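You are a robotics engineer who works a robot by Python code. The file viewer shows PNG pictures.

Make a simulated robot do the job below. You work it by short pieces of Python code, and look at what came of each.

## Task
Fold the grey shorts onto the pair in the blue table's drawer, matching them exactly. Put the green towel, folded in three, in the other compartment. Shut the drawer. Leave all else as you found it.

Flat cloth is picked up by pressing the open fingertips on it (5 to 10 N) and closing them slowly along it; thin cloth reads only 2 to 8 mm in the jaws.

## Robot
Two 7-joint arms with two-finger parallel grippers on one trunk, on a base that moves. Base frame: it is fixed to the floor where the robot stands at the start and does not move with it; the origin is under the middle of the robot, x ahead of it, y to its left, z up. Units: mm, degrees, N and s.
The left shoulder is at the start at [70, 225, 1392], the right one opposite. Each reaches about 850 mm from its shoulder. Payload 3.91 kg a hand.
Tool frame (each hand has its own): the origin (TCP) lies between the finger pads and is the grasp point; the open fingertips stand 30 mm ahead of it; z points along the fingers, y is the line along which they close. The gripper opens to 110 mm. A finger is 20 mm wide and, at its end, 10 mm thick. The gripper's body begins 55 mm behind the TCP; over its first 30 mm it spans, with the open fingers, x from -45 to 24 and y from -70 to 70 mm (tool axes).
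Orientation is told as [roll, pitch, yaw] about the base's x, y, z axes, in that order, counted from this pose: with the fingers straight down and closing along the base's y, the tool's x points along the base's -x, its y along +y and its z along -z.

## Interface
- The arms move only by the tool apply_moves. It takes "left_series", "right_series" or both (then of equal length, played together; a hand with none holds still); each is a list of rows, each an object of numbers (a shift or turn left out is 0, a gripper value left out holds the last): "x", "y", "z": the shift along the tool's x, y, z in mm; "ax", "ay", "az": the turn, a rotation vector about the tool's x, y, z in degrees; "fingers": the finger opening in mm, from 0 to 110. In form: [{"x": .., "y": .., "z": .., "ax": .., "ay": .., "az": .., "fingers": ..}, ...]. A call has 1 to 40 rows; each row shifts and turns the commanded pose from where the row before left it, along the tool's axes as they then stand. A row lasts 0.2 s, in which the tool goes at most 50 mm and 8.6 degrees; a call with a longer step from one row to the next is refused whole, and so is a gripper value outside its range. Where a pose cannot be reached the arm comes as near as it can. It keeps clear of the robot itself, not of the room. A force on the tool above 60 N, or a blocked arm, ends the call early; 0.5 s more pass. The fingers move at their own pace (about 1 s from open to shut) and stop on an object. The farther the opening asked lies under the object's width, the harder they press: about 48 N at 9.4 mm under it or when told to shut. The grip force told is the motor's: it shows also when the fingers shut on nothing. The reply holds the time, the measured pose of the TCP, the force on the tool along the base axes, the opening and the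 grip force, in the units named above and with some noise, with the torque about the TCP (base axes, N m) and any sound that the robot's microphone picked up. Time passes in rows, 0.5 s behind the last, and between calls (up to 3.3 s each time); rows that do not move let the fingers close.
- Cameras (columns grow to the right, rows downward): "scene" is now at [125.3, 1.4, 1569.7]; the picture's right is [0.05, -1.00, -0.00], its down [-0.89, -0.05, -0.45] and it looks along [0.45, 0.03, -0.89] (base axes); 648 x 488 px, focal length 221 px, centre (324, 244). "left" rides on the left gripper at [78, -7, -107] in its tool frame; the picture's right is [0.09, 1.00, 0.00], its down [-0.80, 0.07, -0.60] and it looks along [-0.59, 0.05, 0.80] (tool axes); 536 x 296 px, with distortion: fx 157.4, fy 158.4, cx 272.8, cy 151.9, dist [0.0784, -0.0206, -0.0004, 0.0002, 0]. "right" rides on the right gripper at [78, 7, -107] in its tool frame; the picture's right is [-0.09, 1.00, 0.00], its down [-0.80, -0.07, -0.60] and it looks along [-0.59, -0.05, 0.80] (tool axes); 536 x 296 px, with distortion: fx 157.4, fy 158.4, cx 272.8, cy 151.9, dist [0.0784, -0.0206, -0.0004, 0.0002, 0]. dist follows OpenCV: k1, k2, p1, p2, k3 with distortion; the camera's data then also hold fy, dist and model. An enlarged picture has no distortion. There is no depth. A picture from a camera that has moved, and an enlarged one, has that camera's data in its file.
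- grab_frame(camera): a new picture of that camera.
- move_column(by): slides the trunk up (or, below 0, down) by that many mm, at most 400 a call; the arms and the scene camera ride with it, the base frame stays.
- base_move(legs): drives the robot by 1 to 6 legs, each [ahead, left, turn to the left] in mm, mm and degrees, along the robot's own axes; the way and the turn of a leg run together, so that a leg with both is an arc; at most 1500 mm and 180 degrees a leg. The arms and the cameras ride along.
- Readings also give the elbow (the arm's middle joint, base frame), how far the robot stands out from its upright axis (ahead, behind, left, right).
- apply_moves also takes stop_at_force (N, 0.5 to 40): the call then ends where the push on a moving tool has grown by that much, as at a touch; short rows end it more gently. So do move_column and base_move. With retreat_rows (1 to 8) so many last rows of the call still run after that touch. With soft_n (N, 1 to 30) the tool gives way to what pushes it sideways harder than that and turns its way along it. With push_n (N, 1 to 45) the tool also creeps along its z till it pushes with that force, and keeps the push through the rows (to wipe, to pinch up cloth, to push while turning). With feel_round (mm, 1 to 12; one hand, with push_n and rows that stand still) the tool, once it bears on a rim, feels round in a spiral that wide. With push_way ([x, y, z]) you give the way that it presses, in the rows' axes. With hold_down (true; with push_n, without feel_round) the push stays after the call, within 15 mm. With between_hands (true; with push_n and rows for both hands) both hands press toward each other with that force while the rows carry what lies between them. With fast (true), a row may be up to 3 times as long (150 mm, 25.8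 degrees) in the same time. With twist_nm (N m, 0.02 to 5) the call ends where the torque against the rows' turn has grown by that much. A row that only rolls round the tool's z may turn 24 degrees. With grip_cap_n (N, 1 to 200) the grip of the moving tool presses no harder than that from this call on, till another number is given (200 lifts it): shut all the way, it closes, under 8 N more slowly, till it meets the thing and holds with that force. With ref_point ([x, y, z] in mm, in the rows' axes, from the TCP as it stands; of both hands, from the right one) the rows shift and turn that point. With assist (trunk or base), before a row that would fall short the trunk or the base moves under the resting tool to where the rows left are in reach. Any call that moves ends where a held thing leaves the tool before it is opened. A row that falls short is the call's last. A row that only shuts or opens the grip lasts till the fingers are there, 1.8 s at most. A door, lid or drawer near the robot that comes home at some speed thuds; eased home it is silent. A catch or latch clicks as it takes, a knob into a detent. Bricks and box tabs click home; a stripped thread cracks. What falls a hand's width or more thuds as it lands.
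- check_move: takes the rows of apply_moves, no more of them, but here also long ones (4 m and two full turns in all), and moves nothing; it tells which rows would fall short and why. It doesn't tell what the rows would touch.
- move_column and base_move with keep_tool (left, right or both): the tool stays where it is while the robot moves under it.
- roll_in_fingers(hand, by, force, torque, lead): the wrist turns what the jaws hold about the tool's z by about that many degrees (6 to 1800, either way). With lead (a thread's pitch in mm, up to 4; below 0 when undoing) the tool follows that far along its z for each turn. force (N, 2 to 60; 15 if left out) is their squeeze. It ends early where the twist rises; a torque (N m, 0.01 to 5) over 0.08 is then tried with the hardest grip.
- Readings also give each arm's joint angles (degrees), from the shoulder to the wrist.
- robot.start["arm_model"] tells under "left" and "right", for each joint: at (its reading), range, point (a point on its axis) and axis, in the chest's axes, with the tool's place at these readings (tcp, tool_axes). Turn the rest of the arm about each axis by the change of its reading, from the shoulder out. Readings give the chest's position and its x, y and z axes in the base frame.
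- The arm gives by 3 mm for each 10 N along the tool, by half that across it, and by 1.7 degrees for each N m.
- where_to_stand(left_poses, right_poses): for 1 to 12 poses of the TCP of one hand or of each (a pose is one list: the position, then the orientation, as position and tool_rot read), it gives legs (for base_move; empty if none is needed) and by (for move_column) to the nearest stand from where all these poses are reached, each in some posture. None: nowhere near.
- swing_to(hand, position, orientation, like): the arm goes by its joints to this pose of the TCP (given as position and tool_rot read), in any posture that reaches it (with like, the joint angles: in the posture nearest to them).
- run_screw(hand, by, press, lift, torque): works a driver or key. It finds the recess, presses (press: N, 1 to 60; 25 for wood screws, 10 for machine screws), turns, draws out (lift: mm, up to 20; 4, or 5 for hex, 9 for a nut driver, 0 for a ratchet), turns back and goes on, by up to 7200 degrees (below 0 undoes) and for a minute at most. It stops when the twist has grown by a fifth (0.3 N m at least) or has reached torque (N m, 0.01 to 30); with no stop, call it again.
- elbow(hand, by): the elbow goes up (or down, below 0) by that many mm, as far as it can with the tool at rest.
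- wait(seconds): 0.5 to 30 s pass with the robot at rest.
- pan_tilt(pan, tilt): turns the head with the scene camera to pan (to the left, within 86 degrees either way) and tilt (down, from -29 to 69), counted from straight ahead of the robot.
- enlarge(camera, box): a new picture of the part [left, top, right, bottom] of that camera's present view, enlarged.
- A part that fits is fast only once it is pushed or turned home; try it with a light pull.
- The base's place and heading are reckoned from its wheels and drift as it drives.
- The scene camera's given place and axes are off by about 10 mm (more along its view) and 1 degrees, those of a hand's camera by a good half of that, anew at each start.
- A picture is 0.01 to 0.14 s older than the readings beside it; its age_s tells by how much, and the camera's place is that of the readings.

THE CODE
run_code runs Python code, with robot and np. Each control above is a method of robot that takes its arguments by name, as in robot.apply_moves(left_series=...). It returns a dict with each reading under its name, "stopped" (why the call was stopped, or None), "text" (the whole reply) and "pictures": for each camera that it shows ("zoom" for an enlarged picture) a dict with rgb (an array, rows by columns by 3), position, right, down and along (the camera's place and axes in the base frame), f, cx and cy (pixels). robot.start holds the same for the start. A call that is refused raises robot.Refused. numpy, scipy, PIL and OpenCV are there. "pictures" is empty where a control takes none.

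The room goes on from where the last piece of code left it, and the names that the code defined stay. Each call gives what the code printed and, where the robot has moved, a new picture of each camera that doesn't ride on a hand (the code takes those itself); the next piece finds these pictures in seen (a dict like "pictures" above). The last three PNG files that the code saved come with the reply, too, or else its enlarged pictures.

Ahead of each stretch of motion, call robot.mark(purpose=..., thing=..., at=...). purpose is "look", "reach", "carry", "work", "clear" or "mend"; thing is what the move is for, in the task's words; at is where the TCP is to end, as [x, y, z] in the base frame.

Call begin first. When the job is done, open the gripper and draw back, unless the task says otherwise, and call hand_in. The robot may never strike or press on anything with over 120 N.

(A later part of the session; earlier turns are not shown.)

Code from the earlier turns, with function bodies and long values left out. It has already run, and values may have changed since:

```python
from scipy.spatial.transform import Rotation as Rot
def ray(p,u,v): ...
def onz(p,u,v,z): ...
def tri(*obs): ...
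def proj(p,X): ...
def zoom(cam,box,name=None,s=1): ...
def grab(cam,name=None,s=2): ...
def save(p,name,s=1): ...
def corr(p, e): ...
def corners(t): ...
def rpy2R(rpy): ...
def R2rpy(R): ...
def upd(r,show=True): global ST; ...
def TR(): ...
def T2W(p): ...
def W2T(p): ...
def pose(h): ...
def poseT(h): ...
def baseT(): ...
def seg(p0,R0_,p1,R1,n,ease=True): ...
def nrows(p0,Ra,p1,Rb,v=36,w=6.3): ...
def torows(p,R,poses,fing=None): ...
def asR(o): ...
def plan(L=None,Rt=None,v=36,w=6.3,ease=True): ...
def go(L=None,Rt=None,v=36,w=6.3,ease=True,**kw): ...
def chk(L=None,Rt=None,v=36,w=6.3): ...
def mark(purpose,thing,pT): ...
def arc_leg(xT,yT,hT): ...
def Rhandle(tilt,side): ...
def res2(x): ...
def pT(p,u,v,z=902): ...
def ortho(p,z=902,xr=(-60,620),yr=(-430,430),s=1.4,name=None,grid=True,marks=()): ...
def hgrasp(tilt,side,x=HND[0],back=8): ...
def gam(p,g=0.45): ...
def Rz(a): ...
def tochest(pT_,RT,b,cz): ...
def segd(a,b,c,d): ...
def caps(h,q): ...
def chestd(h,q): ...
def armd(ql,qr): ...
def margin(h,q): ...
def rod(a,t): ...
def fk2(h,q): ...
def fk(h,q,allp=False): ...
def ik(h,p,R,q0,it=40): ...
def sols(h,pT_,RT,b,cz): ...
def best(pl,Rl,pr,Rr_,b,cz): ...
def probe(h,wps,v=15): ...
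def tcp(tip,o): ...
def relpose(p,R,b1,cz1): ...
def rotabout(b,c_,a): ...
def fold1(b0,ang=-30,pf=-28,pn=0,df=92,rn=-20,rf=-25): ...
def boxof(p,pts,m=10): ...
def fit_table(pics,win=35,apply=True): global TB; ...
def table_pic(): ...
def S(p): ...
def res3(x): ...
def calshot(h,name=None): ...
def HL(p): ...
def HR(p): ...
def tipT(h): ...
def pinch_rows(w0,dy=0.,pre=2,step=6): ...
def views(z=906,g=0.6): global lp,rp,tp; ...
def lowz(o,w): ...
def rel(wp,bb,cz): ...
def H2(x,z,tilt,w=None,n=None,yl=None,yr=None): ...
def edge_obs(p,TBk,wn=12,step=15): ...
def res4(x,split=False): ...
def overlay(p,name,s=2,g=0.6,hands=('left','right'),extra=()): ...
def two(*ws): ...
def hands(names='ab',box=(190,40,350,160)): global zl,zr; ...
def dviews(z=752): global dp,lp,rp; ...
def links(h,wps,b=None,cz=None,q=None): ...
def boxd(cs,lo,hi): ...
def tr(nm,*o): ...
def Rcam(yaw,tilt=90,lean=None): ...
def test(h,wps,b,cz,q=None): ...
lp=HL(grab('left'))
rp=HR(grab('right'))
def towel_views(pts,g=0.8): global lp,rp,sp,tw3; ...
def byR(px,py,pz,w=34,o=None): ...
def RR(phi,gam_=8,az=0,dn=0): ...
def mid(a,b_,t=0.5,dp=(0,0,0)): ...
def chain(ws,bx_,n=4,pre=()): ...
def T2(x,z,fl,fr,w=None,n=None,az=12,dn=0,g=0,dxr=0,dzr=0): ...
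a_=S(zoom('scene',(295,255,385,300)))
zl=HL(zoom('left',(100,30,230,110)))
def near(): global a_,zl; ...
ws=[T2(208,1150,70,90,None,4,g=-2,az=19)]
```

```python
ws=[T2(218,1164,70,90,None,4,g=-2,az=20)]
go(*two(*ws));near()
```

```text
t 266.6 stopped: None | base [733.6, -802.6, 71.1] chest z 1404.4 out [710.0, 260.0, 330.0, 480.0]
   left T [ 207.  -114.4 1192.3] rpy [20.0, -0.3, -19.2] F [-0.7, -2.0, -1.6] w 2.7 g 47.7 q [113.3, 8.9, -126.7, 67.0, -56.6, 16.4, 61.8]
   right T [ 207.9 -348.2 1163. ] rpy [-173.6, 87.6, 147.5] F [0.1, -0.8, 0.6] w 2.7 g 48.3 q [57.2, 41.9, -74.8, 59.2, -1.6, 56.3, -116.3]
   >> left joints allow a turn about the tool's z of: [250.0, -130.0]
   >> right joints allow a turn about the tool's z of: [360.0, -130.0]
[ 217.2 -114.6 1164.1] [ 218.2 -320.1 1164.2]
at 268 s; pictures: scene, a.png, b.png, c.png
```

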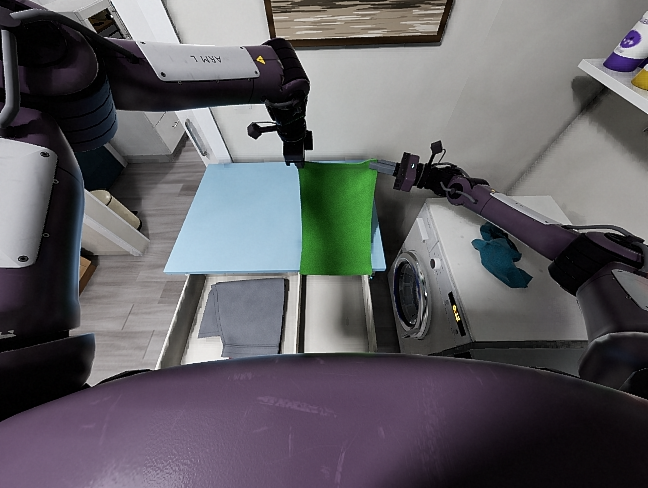

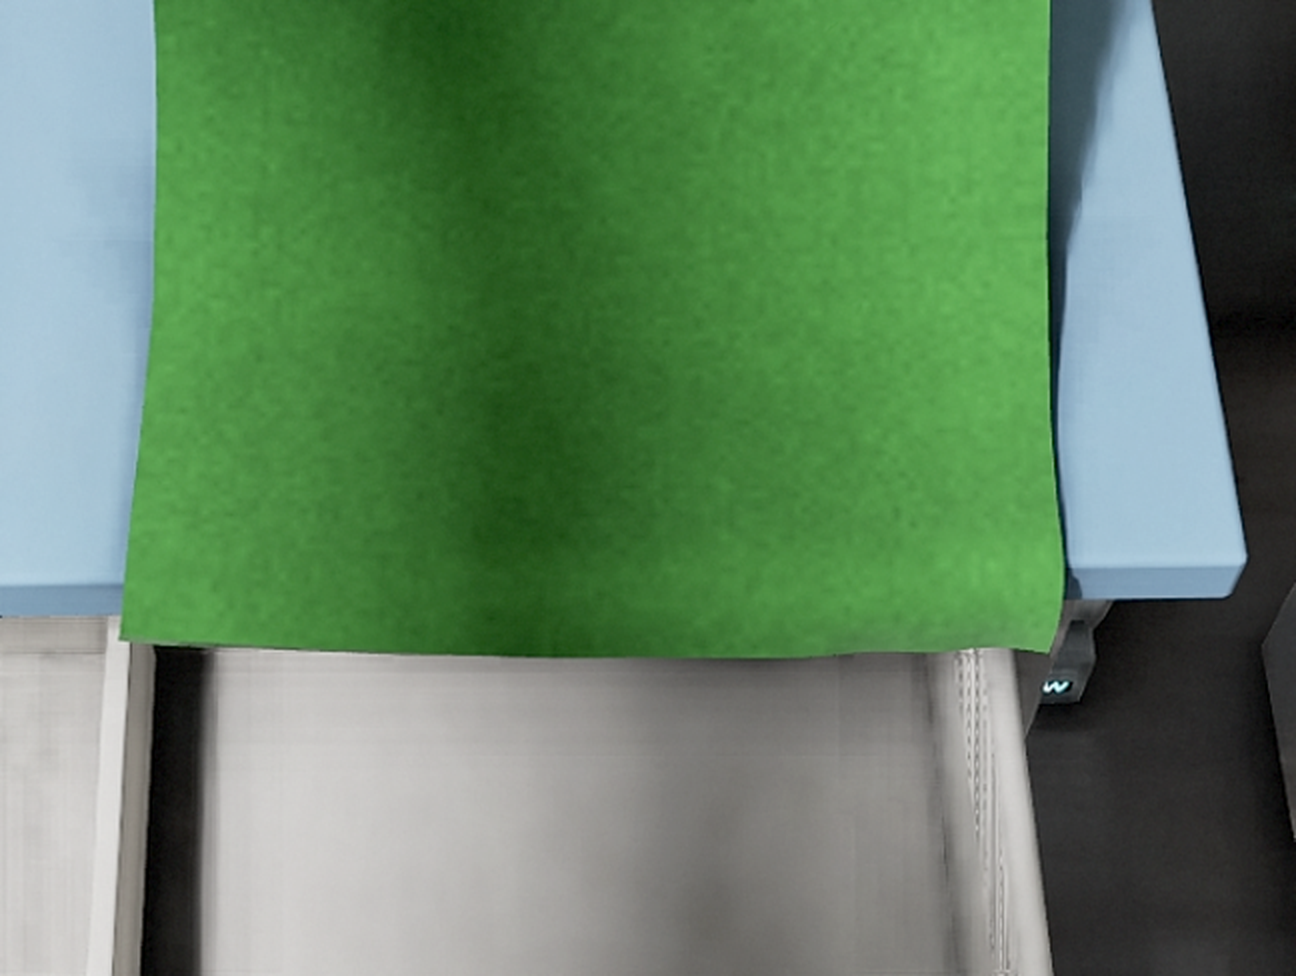

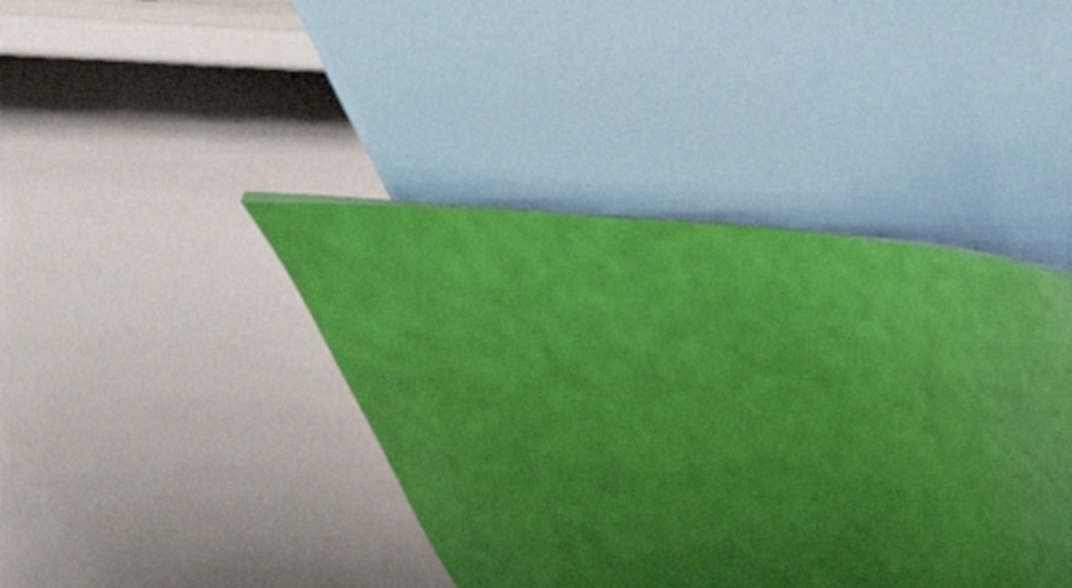

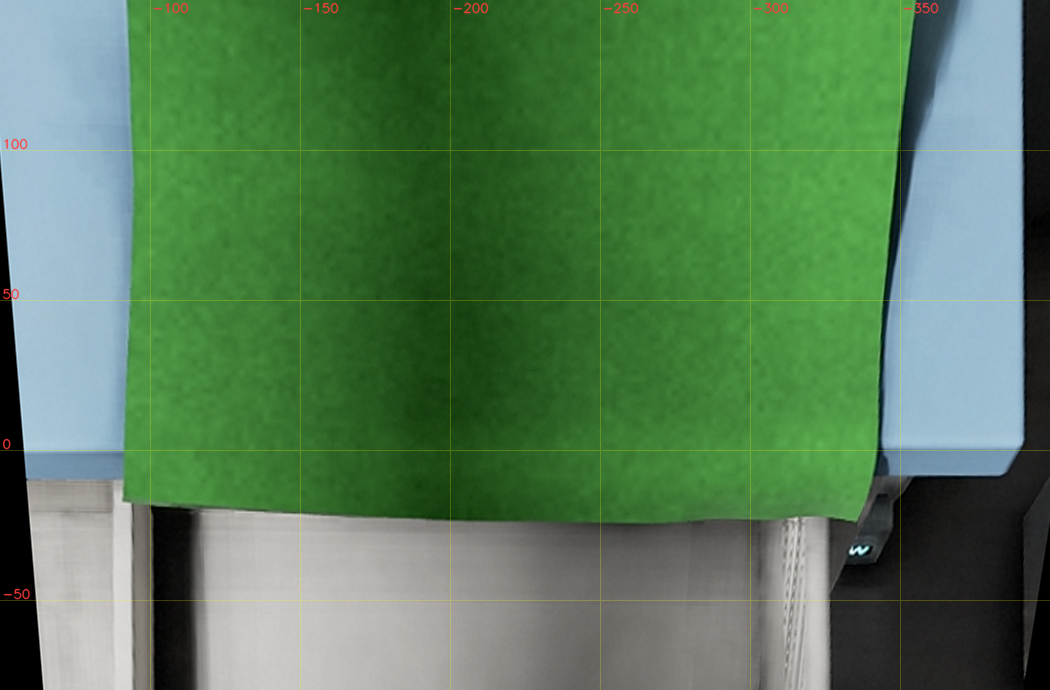

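```python
def bodypts(p,R,w=24):
    P=[[x,y,z] for x in np.linspace(-45,24,6) for y in np.linspace(-70,70,9) for z in(-55,-70,-85,-115)]
    P+=[[78+a,b_,-107+c_] for a in(-20,20) for b_ in(-25,25) for c_ in(-20,20)]
    return p+np.array(P)@R.T
def fingpts(p,R,w=24):
    return p+np.array([[x,sg*(w/2+t),z] for x in(-10,10) for sg in(1,-1) for t,z in((0,30),(10,30),(10,10),(16,8),(20,-30))])@R.T
def pd(P,lo,hi): return round(float(np.linalg.norm(np.maximum(np.maximum(np.array(lo)-P,P-np.array(hi)),0),axis=1).min()),1)
SLAB=((0,-391,876),(587,391,899.5));WASH=((-450,-1300,0),(600,-625,865))
TYL,TYR=-111,-321
ws=[T2(211,1088,70,90,None,3,g=-1,az=21,dn=4),T2(208,1035,64,80,None,2,az=22,dn=9),T2(190,995,56,64,None,2,az=22,dn=15,dxr=2),T2(161,958,48,50,None,2,az=20,dn=20,dxr=3,dzr=3),T2(139,928,42,38,None,3,az=18,dn=24,dxr=4,dzr=6)]
Ls,Rs=two(*ws);chk(Ls,Rs)
for h,W in(('left',Ls),('right',Rs)):
    for wp,(q,e,cs) in zip(W,links(h,W)): print(h,q.round(),round(e,1),'body-slab',pd(bodypts(*wp[:2]),*SLAB),'fing z',fingpts(*wp[:2])[:,2].min().round(1),'washer',boxd(cs,*WASH))
```

```text
12 rows: every row is in reach
left [ 104.    7. -129.   64.  -51.   12.   63.] 0.1 body-slab 244.4 fing z 1080.5 washer 544
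left [  99.    9. -131.   68.  -44.   -1.   65.] 0.2 body-slab 181.2 fing z 1025.4 washer 524
left [  96.   11. -134.   76.  -37.  -17.   69.] 0.3 body-slab 126.8 fing z 982.7 washer 512
left [  92.   11. -138.   82.  -30.  -33.   71.] 0.3 body-slab 74.8 fing z 943.3 washer 497
left [  87.    9. -142.   83.  -24.  -44.   72.] 0.1 body-slab 33.4 fing z 911.7 washer 486
right [  55.   36.  -80.   48.   -1.   59. -120.] 0.2 body-slab 148.0 fing z 1078.0 washer 205
right [  55.   33.  -87.   42.    2.   57. -129.] 0.0 body-slab 93.0 fing z 1021.5 washer 179
right [  56.   33.  -95.   44.    7.   53. -141.] 0.0 body-slab 49.3 fing z 977.0 washer 165
right [  58.   34. -104.   47.   11.   50. -153.] 0.0 body-slab 27.3 fing z 940.5 washer 153
right [  59.   34. -112.   48.   15.   48. -163.] 0.0 body-slab 21.5 fing z 912.5 washer 145
at 268 s; pictures: scene
```

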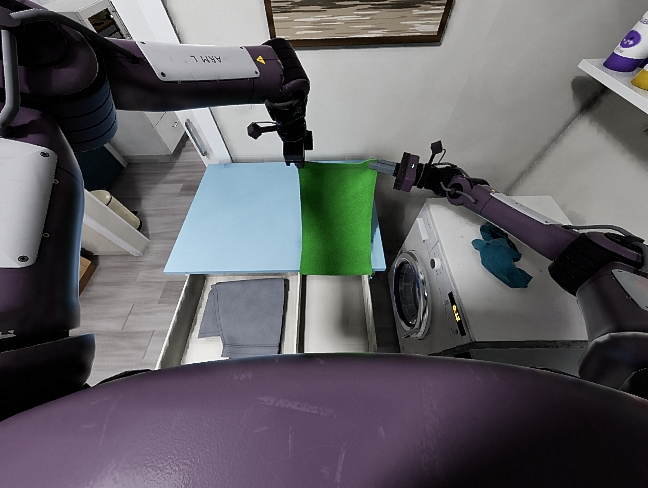

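```python
TYL,TYR=-114,-324
ws=[T2(211,1088,70,90,None,3,g=-1,az=21,dn=4),T2(208,1035,64,80,None,2,az=22,dn=9),T2(190,995,56,64,None,2,az=22,dn=15,dxr=2),T2(161,958,48,50,None,2,az=20,dn=20,dxr=3,dzr=3),T2(140,928,42,38,None,3,az=18,dn=24,dxr=4,dzr=6)]
Ls,Rs=two(*ws)
mark('work','green towel (fold the first third)',Rs[-1][0])
go(Ls,Rs,ease=False)
def tviews(z=908,xr=(-80,320),yr=(-430,-30)):
    global tw3,lp,rp
    sp=S(grab('scene'));tw3=S(zoom('scene',boxof(sp,[[xr[1],yr[0],900],[xr[1],yr[1],900],[xr[0],yr[0],900],[xr[0],yr[1],900]],0)));save(gam(tw3,0.75),'a',2)
    _=ortho(gam(tw3,0.75),z=z,xr=xr,yr=yr,s=2.4,name='b')
    lp=HL(grab('left'));rp=HR(grab('right'));save(np.vstack([gam(lp,0.8)['rgb'],gam(rp,0.8)['rgb']]),'c',2)
    print('tips',tipT('left').round(1),tipT('right').round(1))
tviews()
```

```text
t 271.1 stopped: None | base [733.6, -802.6, 71.1] chest z 1405.1 out [640.0, 260.0, 390.0, 460.0]
   left T [ 115.8 -114.7  947.6] rpy [47.5, -0.2, -18.6] F [2.5, -3.1, -0.5] w 2.7 g 47.8 q [79.0, 19.4, -128.4, 85.5, -20.7, -49.5, 53.3]
   right T [ 135.5 -348.8  945.4] rpy [60.8, 34.0, 35.7] F [-1.8, 0.2, 0.6] w 2.7 g 47.7 q [60.8, 34.4, -116.9, 49.8, 20.7, 45.6, -159.2]
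   >> left joints allow a turn about the tool's z of: [250.0, -270.0]
   >> right joints allow a turn about the tool's z of: [360.0, -50.0]
tips [ 137.9 -114.6  927.3] [ 144.  -322.7  933.3]
at 271 s; pictures: scene, a.png, b.png, c.png
```

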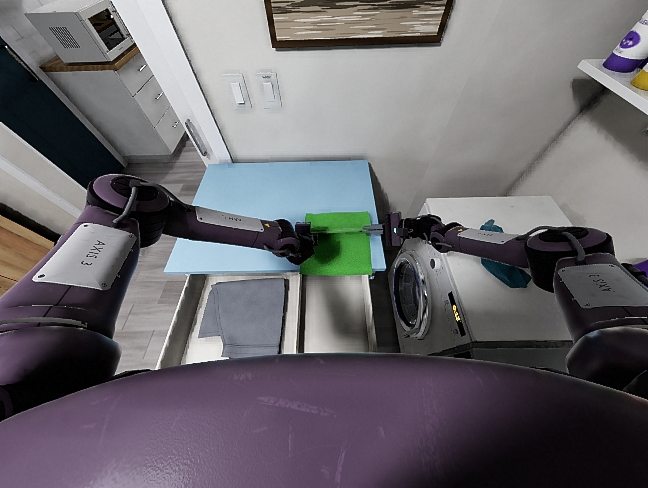

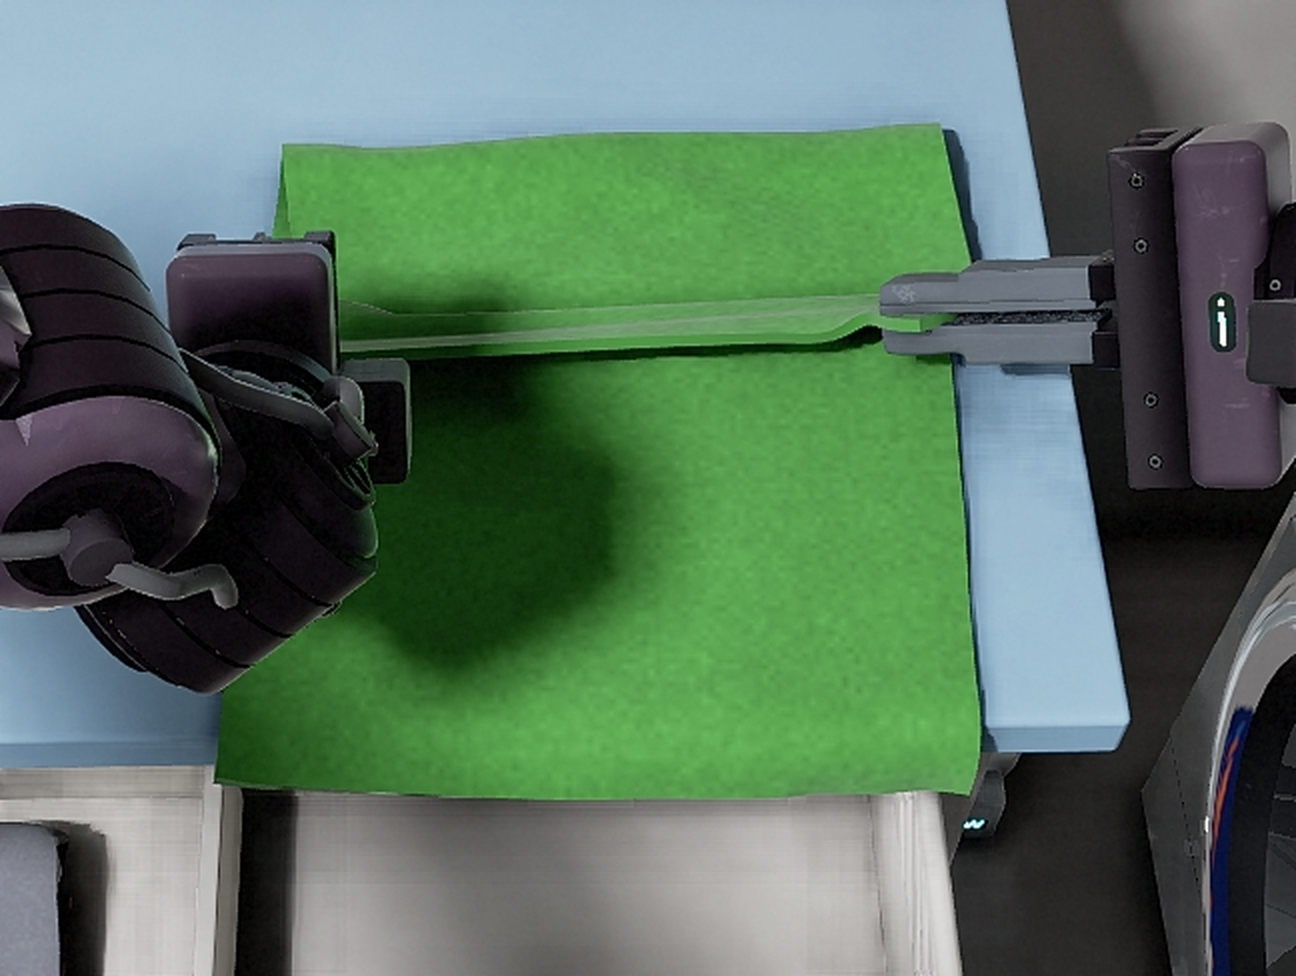

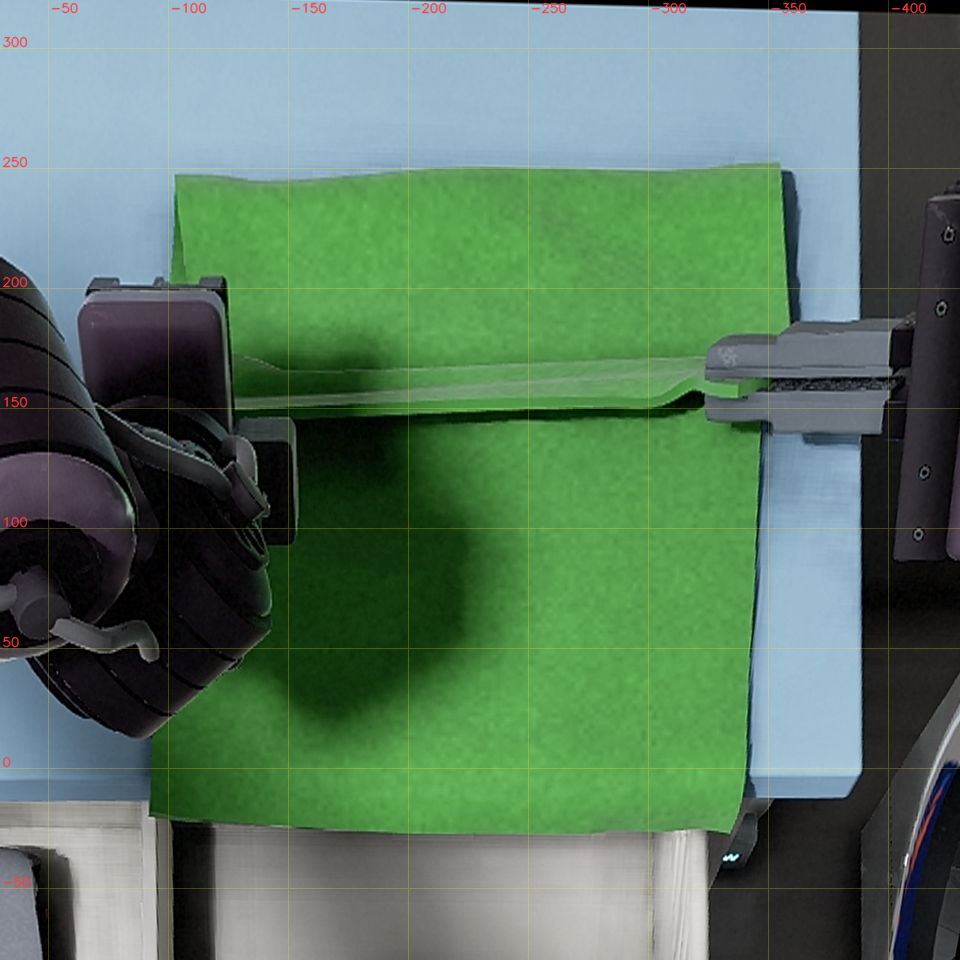

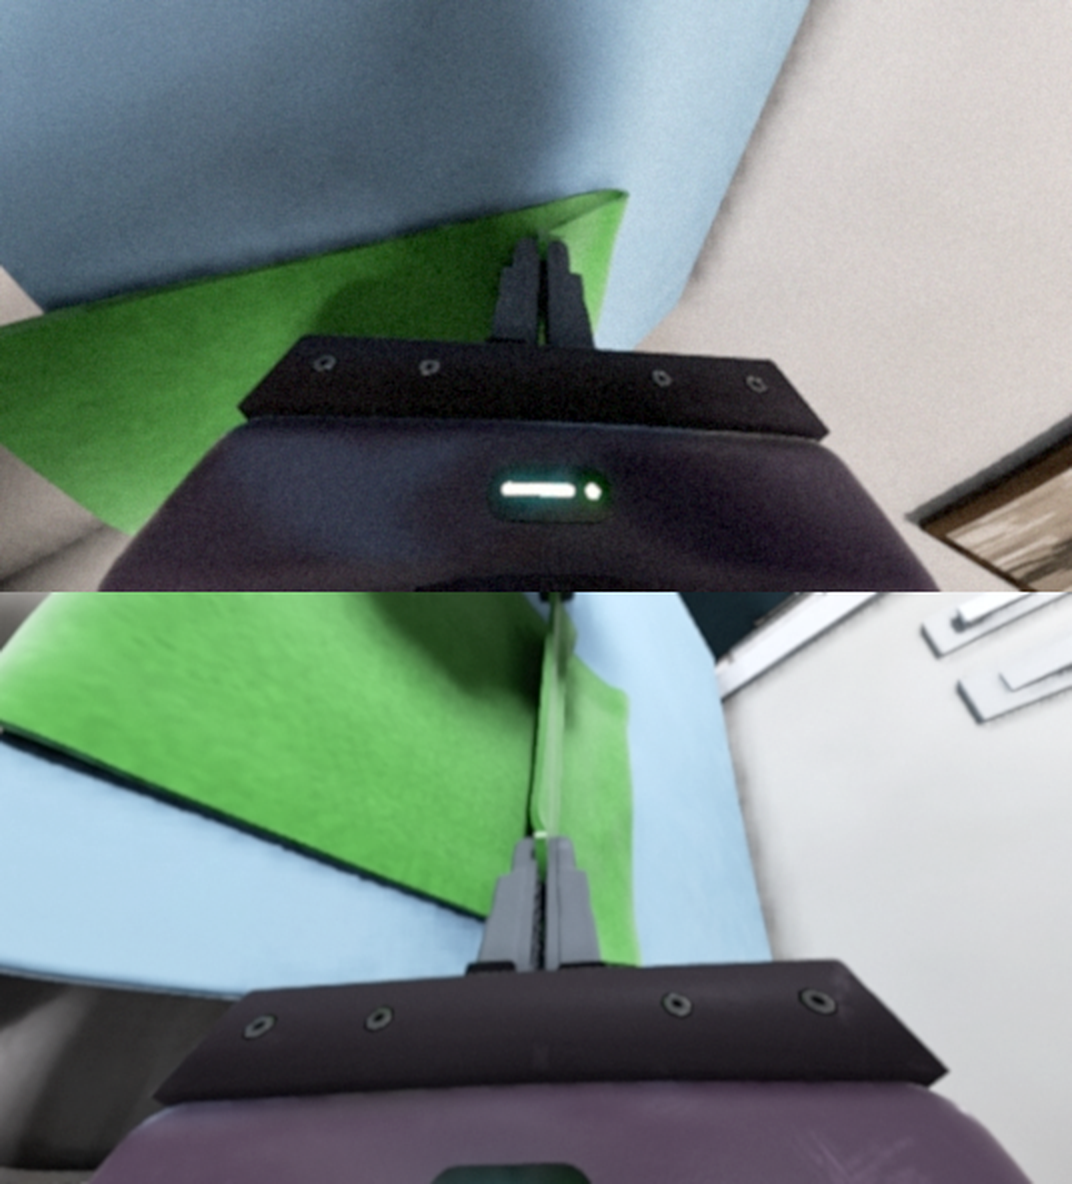

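```python
def E2(x,z,fl,w=None,n=None,sr=-1,yl=-110,yr=-320,fr=None,dxr=0,dzr=0):
    a=tcp([x,yl,z],Rhandle(fl,1))+(w,);b_=tcp([x+dxr,yr,z+dzr],Rhandle(fl if fr is None else fr,sr))+(w,)
    return (a+(n,),b_+(n,)) if n else (a,b_)
pL_,RL_=poseT('left');pR_,RR_=poseT('right')
SIDE=((-330,-343,720),(50,-327,856));FRONT=((-348,-375,720),(-328,375,872))
for sr in(-1,1):
    rel0=[((pL_+[0,0,2],RL_,26,3),(pR_+[0,0,2],RR_,26,3)),((pL_-RL_[:,2]*36+[0,0,6],RL_,None,2),(pR_-RR_[:,2]*36+[0,0,6],RR_,None,2))]
    hov=E2(-35,945,30,56,sr=sr,yr=-330)
    m1=(mid(rel0[1][0],hov[0],0.5,(0,0,25)),mid(rel0[1][1],hov[1],0.5,(0,0,50)))
    ws=rel0+[(m1[0]+(None,5),m1[1]+(None,5)),(hov[0]+(5,),hov[1]+(5,)),E2(-45,895,24,None,2,sr),E2(-3,902,23,None,2,sr),E2(30,975,45,None,3,sr),E2(112,1005,65,None,3,sr),E2(185,965,74,None,3,sr),E2(207,930,76,None,2,sr),E2(228,935,74,None,2,sr)]
    Ls,Rs=two(*ws);print(sr,robot.check_move(**plan(Ls,Rs,ease=False))['text'])
    for h,W in(('left',Ls),('right',Rs)):
        if h=='left' and sr==1: continue
        for wp,(q,e,cs) in list(zip(W,links(h,W)))[1:]: print('  ',h,q.round(),round(e,1),'slab',pd(bodypts(*wp[:2]),*SLAB),'side',pd(bodypts(*wp[:2]),*SIDE),'front',boxd(cs,*FRONT),'chest',round(chestd(h,q)))
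```

```text
-1 every row is in reach
   left [  81.   23. -125.   93.  -27.  -53.   56.] 0.0 slab 63.9 side 198.7 front 313 chest 190
   left [  82.   24. -132.  108.  -21.  -71.   58.] 0.0 slab 100.5 side 204.3 front 251 chest 129
   left [  78.   13. -143.  109.  -25.  -87.   76.] 0.2 slab 138.1 side 186.0 front 160 chest 72
   left [  64.    2. -143.   91.  -60.  -93.  113.] 0.4 slab 124.4 side 172.3 front 90 chest 83
   left [  70.   -2. -143.   89.  -56.  -86.  114.] 31.1 slab 88.7 side 172.6 front 131 chest 102
   left [  98.    7. -143.  108.  -43.  -52.   97.] 0.1 slab 117.3 side 215.4 front 257 chest 137
   left [ 108.    7. -143.   91.  -36.   -8.   83.] 0.2 slab 153.0 side 261.1 front 376 chest 182
   left [  94.    0. -143.   58.  -37.   14.   70.] 0.1 slab 127.9 side 246.8 front 441 chest 178
   left [  83.   -5. -143.   36.  -40.   22.   63.] 0.1 slab 96.0 side 231.8 front 454 chest 164
   left [  80.   -8. -143.   27.  -40.   24.   59.] 0.2 slab 97.9 side 239.2 front 445 chest 156
   right [  63.   39. -118.   53.   21.   48. -159.] 0.0 slab 58.9 side 124.0 front 384 chest 232
   right [  22.   54.  -81.   92.   43.   14. -107.] 0.0 slab 59.6 side 118.3 front 185 chest 170
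   right [ -3.  39. -67. 109.  57. -33. -65.] 0.1 slab 138.1 side 70.9 front 135 chest 47
   right [ -4.  32. -70.  94.  60. -19. -60.] 0.1 slab 124.4 side 9.6 front 72 chest 82
   right [  0.  31. -68.  92.  56. -21. -58.] 0.0 slab 88.7 side 14.8 front 82 chest 82
   right [  5.  36. -51. 113.  25. -59. -53.] 0.0 slab 117.3 side 129.6 front 230 chest 61
   right [ 14.   6. -15.  95. -27. -83. -47.] 0.0 slab 153.0 side 196.5 front 202 chest 58
   right [ 33.   1. -13.  64. -26. -79. -52.] 0.0 slab 127.9 side 177.0 front 258 chest 72
   right [ 40.   0. -16.  47. -23. -71. -55.] 0.2 slab 96.0 side 155.5 front 292 chest 94
   right [ 44.  -0. -17.  41. -21. -67. -56.] 0.0 slab 97.9 side 166.2 front 311 chest 105
1 right hand would fall short: row 12, 13, 14, 15, 16, 17, 28, 29, 30, 31, 32 (row 12: joint 3, 7 at its end (1 is at the shoulder); short by 23.0 mm and 6.0 degrees; another posture of the arm reaches the last pose; with assist the robot looks for a place from which the rows are in reach)
   right [  63.   39. -118.   53.   21.   48. -159.] 0.0 slab 58.9 side 124.0 front 384 chest 232
   right [  86.   55. -143.  108.   25.  -15. -168.] 8.3 slab 85.9 side 137.3 front 290 chest 190
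   right [ 101.    5. -143.  128.   80.  -82. -164.] 324.5 slab 138.1 side 70.9 front 330 chest 45
   right [  62.    3. -143.   90.  -80.  -95.  -43.] 16.6 slab 124.4 side 9.6 front 96 chest 84
   right [  73.   -1. -143.   93.  -60.  -85.  -56.] 74.9 slab 88.7 side 14.8 front 146 chest 101
   right [  96.   23. -143.  113.  -29.  -56. -105.] 0.2 slab 117.3 side 129.6 front 257 chest 137
   right [ 104.   20. -137.   94.  -40.  -13. -108.] 0.1 slab 153.0 side 196.5 front 376 chest 205
   right [  93.    9. -138.   61.  -40.   10. -118.] 0.0 slab 127.9 side 177.0 front 441 chest 190
   right [  85.    2. -141.   42.  -39.   19. -121.] 0.0 slab 96.0 side 155.5 front 454 chest 175
   right [  83.   -1. -142.   35.  -38.   21. -122.] 0.0 slab 97.9 side 166.2 front 457 chest 170
at 271 s; pictures: scene
```

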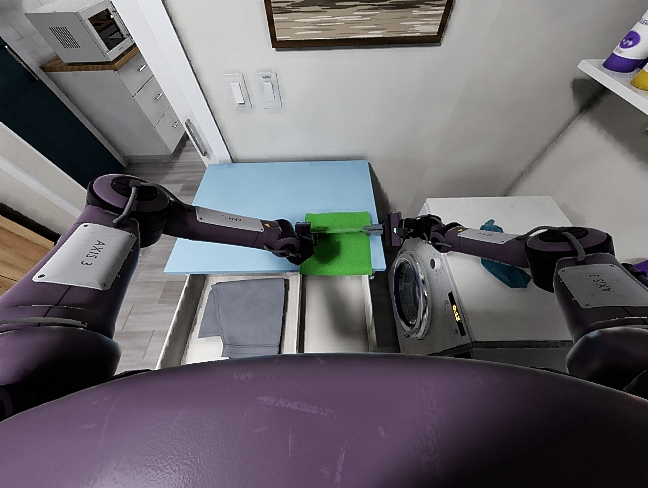

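```python
sr=-1
rel0=[((pL_+[0,0,2],RL_,26,4),(pR_+[0,0,2],RR_,26,4)),((pL_-RL_[:,2]*36+[0,0,6],RL_,None,2),(pR_-RR_[:,2]*36+[0,0,6],RR_,None,2))]
hov=E2(-48,935,28,56,sr=sr,yr=-322)
m1=(mid(rel0[1][0],hov[0],0.5,(0,0,22)),mid(rel0[1][1],hov[1],0.5,(0,0,45)))
ws=rel0+[(m1[0]+(None,9),m1[1]+(None,9)),(hov[0]+(9,),hov[1]+(9,))]
Ls,Rs=two(*ws);s=plan(Ls,Rs,ease=False)
print(max(np.linalg.norm([r_.get(k,0) for k in('ax','ay','az')]) for h in s.values() for r_ in h),robot.check_move(**s)['text'])
def simrows(h,rows):
    p,R=poseT(h);o=[]
    for r_ in rows:
        p=p+R@[r_.get(k,0) for k in 'xyz'];R=R@Rot.from_rotvec(np.radians([r_.get(k,0) for k in('ax','ay','az')])).as_matrix();o.append((p,R))
    return o
for h in('left','right'):
    o=simrows(h,s[h+'_series']);print(h,[pd(bodypts(*x),*SLAB) for x in o][4:],[round(fingpts(*x,40)[:,2].min()) for x in o][4:])
```

```text
9.880802042344538 every row is in reach
left [49.7, 63.9, 63.9, 65.2, 67.6, 71.1, 75.4, 80.4, 86.1, 92.2, 98.7, 102.8, 107.3, 111.8, 116.9, 121.7, 127.1, 132.5, 138.1, 144.3] [921, 936, 936, 937, 938, 939, 940, 941, 942, 943, 944, 940, 936, 932, 928, 924, 920, 916, 912, 909]
right [40.9, 58.9, 50.4, 40.1, 27.8, 23.2, 32.7, 44.7, 50.8, 51.4, 47.4, 35.2, 40.3, 57.7, 73.8, 89.0, 104.6, 121.1, 134.3, 144.3] [917, 927, 934, 941, 949, 958, 967, 976, 983, 981, 980, 969, 960, 952, 944, 936, 929, 922, 915, 909]
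at 271 s; pictures: scene
```

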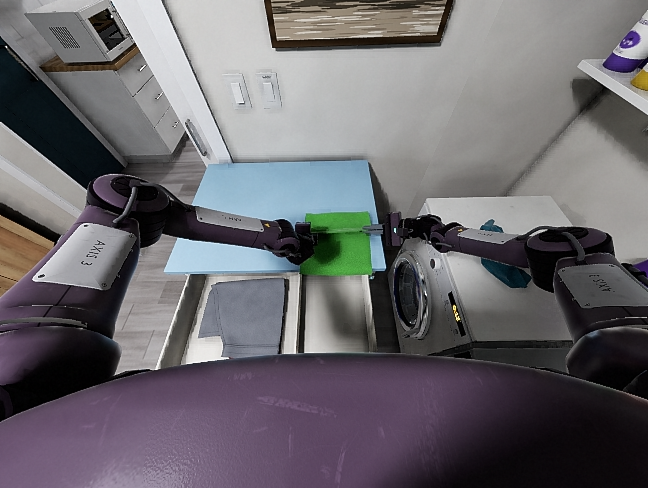

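```python
mark('reach','green towel (near edge)',E2(-3,902,23)[1][0])
upd(robot.apply_moves(**s,fast=True))
tviews()
```

```text
t 278.4 stopped: None | base [733.6, -802.6, 71.1] chest z 1405.1 out [430.0, 260.0, 330.0, 460.0]
   left T [ -74.  -107.4  948.5] rpy [62.4, 0.2, -18.7] F [-1.0, -1.9, -0.7] w 55.7 g 0.1 q [75.9, 9.6, -147.8, 108.2, -17.9, -92.1, 74.4]
   right T [ -74.1 -323.1  950.4] rpy [-61.9, 0.2, 161.0] F [2.0, 0.1, 1.9] w 55.7 g 0.1 q [-4.2, 36.7, -69.9, 107.2, 61.8, -28.1, -67.0]
   >> left joints allow a turn about the tool's z of: [290.0, -90.0]
   >> right joints allow a turn about the tool's z of: [270.0, -110.0]
tips [ -47.5 -107.3  934.6] [ -47.6 -323.3  936.3]
at 278 s; pictures: scene, a.png, b.png, c.png
```

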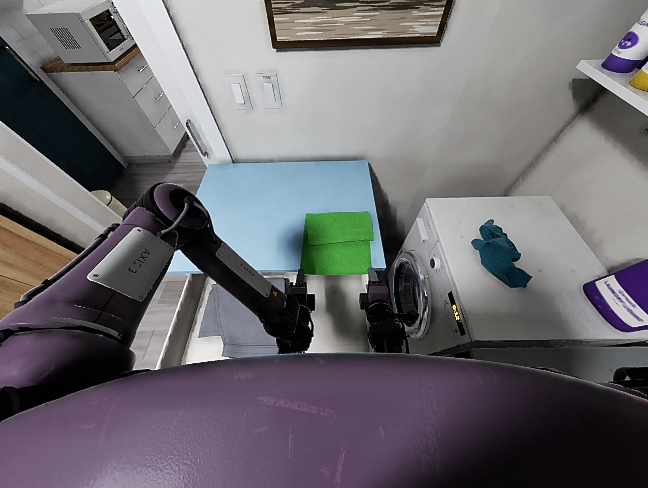

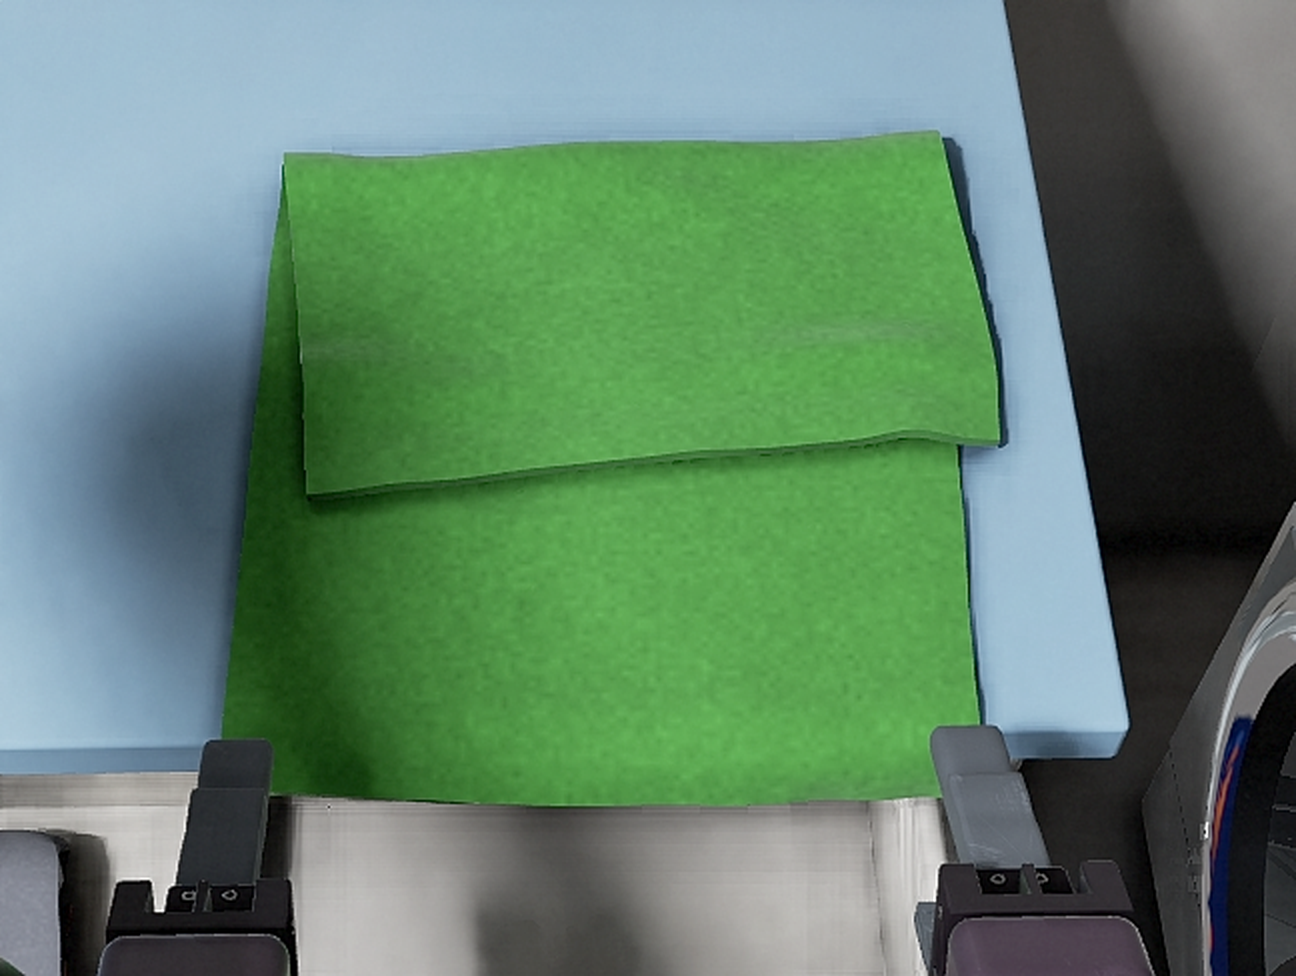

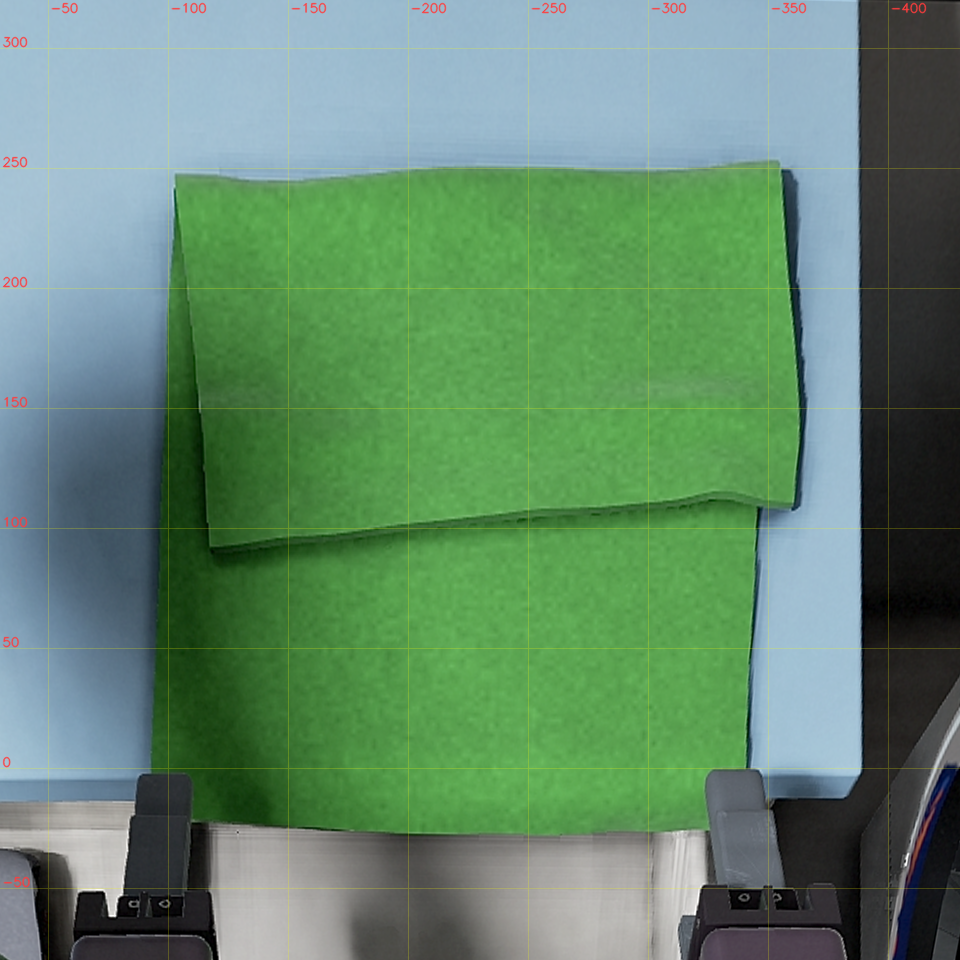

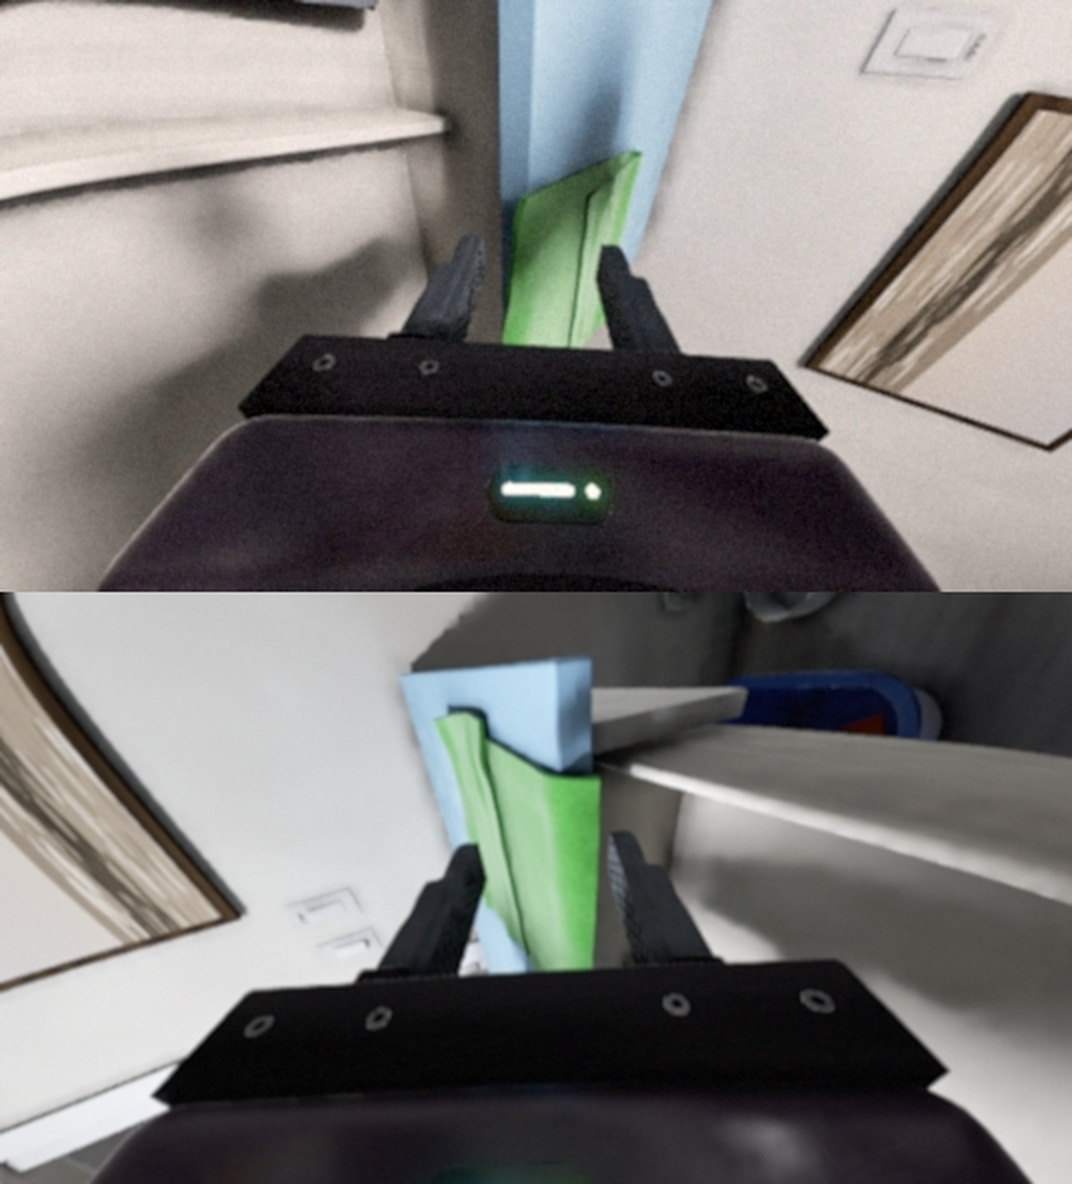

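```python
zl=HL(zoom('left',(200,50,360,180)));zr=HR(zoom('right',(190,30,350,180)))
save(gam(zl,0.8),'a',2);save(gam(zr,0.8),'b',2)
def ony(p_,u,v,y):
    o_,d_=ray(p_,u,v);o_=W2T(o_);d_=TR().T@d_;return (o_+d_*(y-o_[1])/d_[1]).round(1)
print(ony(lp,514/2,201/2,-92),ony(rp,599/2,(777-592)/2,-340),ony(rp,553/2,(775-592)/2,-341))
```

```text
[-31.1 -92.  909.2] [   1.6 -340.   875.4] [  23.2 -341.   895.6]
at 278 s; pictures: a.png, b.png
```

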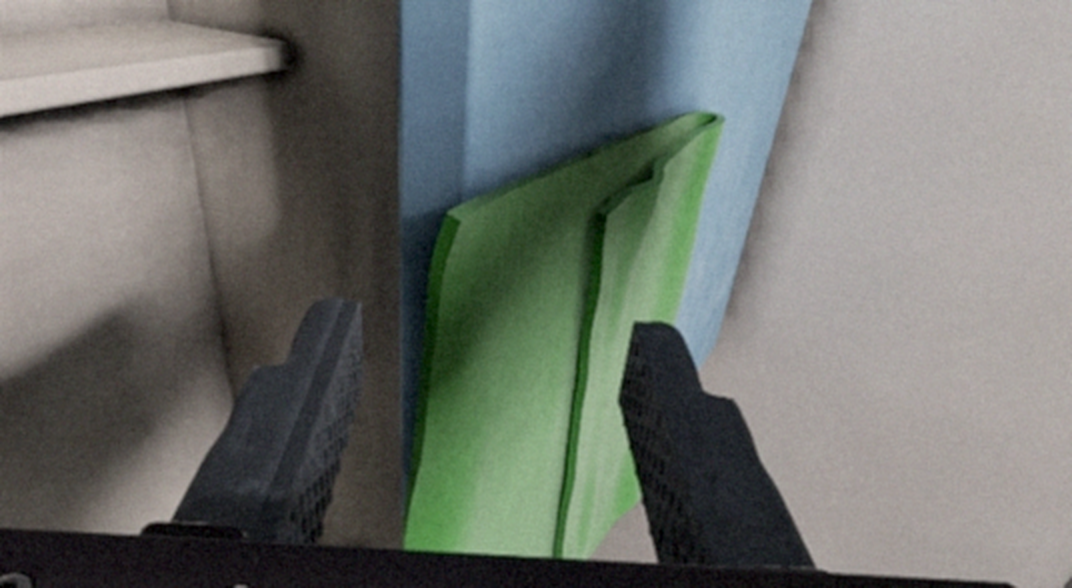

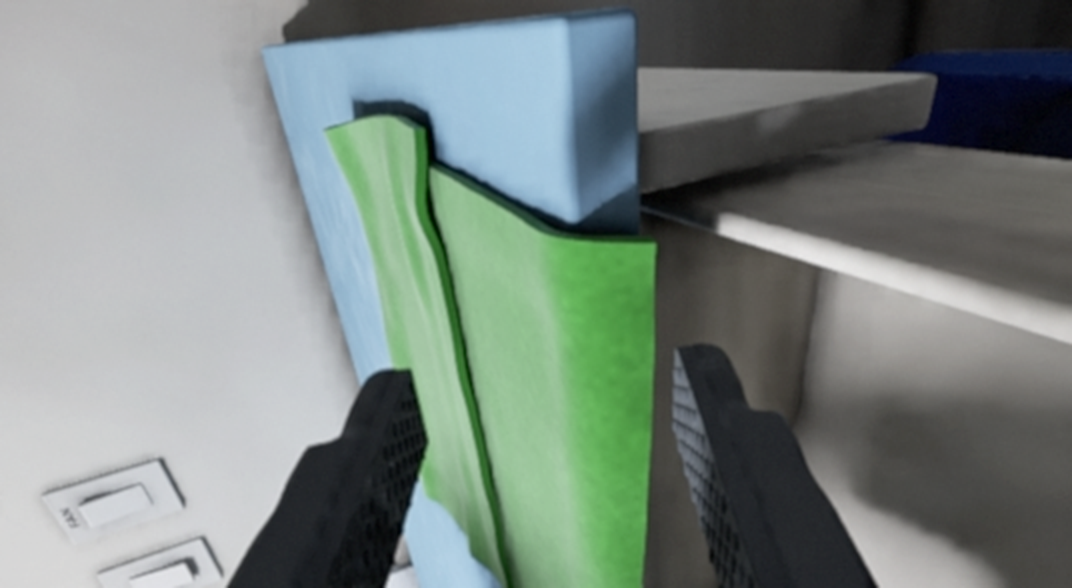

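```python
tr('R corner',(a_,1050,653),(zr,656,241))
tr('L corner',(a_,120,639),(zl,452,214))
e1=np.array([(1050,653),(1000,648),(950,650),(880,654),(800,656),(700,657)])
e2=np.array([(656,241),(654,300),(652,380),(648,470),(644,540),(642,588)])
ee=np.vstack([np.linspace(x,y,20) for x,y in zip(e2[:-1],e2[1:])])
for u,v in e1:
    c_=[tri((a_,u/2,v/2),(zr,x/2,y/2)) for x,y in ee];k=np.argmin([x[1][0] for x in c_]);print(ee[k].round(),W2T(c_[k][0]).round(1),c_[k][1])
print((proj(zr,T2W([[0,-391,899.5],[0,-391,876],[0,-343,899.5]]))*2).round())
o_,d_=ray(zr,720/2,220/2);o_=W2T(o_);d_=TR().T@d_;print('side wall top',[(o_+d_*(z-o_[2])/d_[2]).round() for z in(860,850,840,830)])
```

```text
R corner [ -14.1 -341.6  883.4] [3.0, 3.0]
L corner [-20.8 -92.6 908.8] [0.3, 0.3]
[655. 272.] [ -19.1 -337.9  889.6] [0.0, 0.0]
[654. 313.] [ -16.8 -325.1  888.2] [0.0, 0.0]
[653. 355.] [ -17.2 -311.8  888.6] [0.2, 0.2]
[651. 413.] [ -19.  -292.8  890.4] [0.2, 0.2]
[648. 474.] [ -20.6 -271.1  892.6] [0.1, 0.1]
[644. 536.] [ -21.3 -244.5  894.4] [0.1, 0.1]
[[578.  46.]
 [658.  35.]
 [588. 246.]]
side wall top [array([ -10., -344.,  860.]), array([   1., -340.,  850.]), array([  13., -336.,  840.]), array([  24., -332.,  830.])]
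at 278 s; pictures: none, as the robot has not moved
```

```python
def E3(l,r_,fl,w=None,n=None,fr=None):
    a=tcp(l,Rhandle(fl,1))+(w,);b_=tcp(r_,Rhandle(fl if fr is None else fr,-1))+(w,)
    return (a+(n,),b_+(n,)) if n else (a,b_)
ws=[E3([-34,-110,906],[-34,-323,895],24,42,3),E3([-3,-110,905],[3,-323,894.5],23,None,3)]
Ls,Rs=two(*ws);chk(Ls,Rs)
print([pd(bodypts(*w_[:2]),*SIDE) for w_ in Rs],pd(fingpts(*Rs[-1][:2],42),*SLAB),pd(fingpts(*Ls[-1][:2],42),*SLAB))
go(Ls,Rs)
zl=HL(zoom('left',(200,50,360,180)));zr=HR(zoom('right',(190,50,350,180)))
save(np.vstack([gam(zl,0.8)['rgb'],gam(zr,0.8)['rgb']]),'a',1.8);print(tipT('left').round(1),tipT('right').round(1))
```

```text
6 rows: every row is in reach
[9.6, 7.3] 5.3 11.2
t 280.8 stopped: None | base [733.6, -802.6, 71.1] chest z 1404.8 out [480.0, 260.0, 290.0, 440.0]
   left T [ -29.4 -110.9  919.4] rpy [67.0, 0.2, -18.8] F [-3.0, -2.5, -0.5] w 41.6 g 0.0 q [70.0, -0.9, -146.5, 90.4, -59.2, -87.2, 115.6]
   right T [ -23.7 -323.4  906.5] rpy [-66.9, 0.0, 161.3] F [1.8, 0.9, 1.4] w 41.6 g 0.0 q [1.5, 30.8, -69.2, 90.3, 56.1, -20.9, -57.2]
   >> left joints allow a turn about the tool's z of: [0.0, 0.0]
   >> right joints allow a turn about the tool's z of: [250.0, -150.0]
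[  -1.8 -110.9  907.7] [   3.9 -323.4  894.7]
at 281 s; pictures: scene, a.png
```

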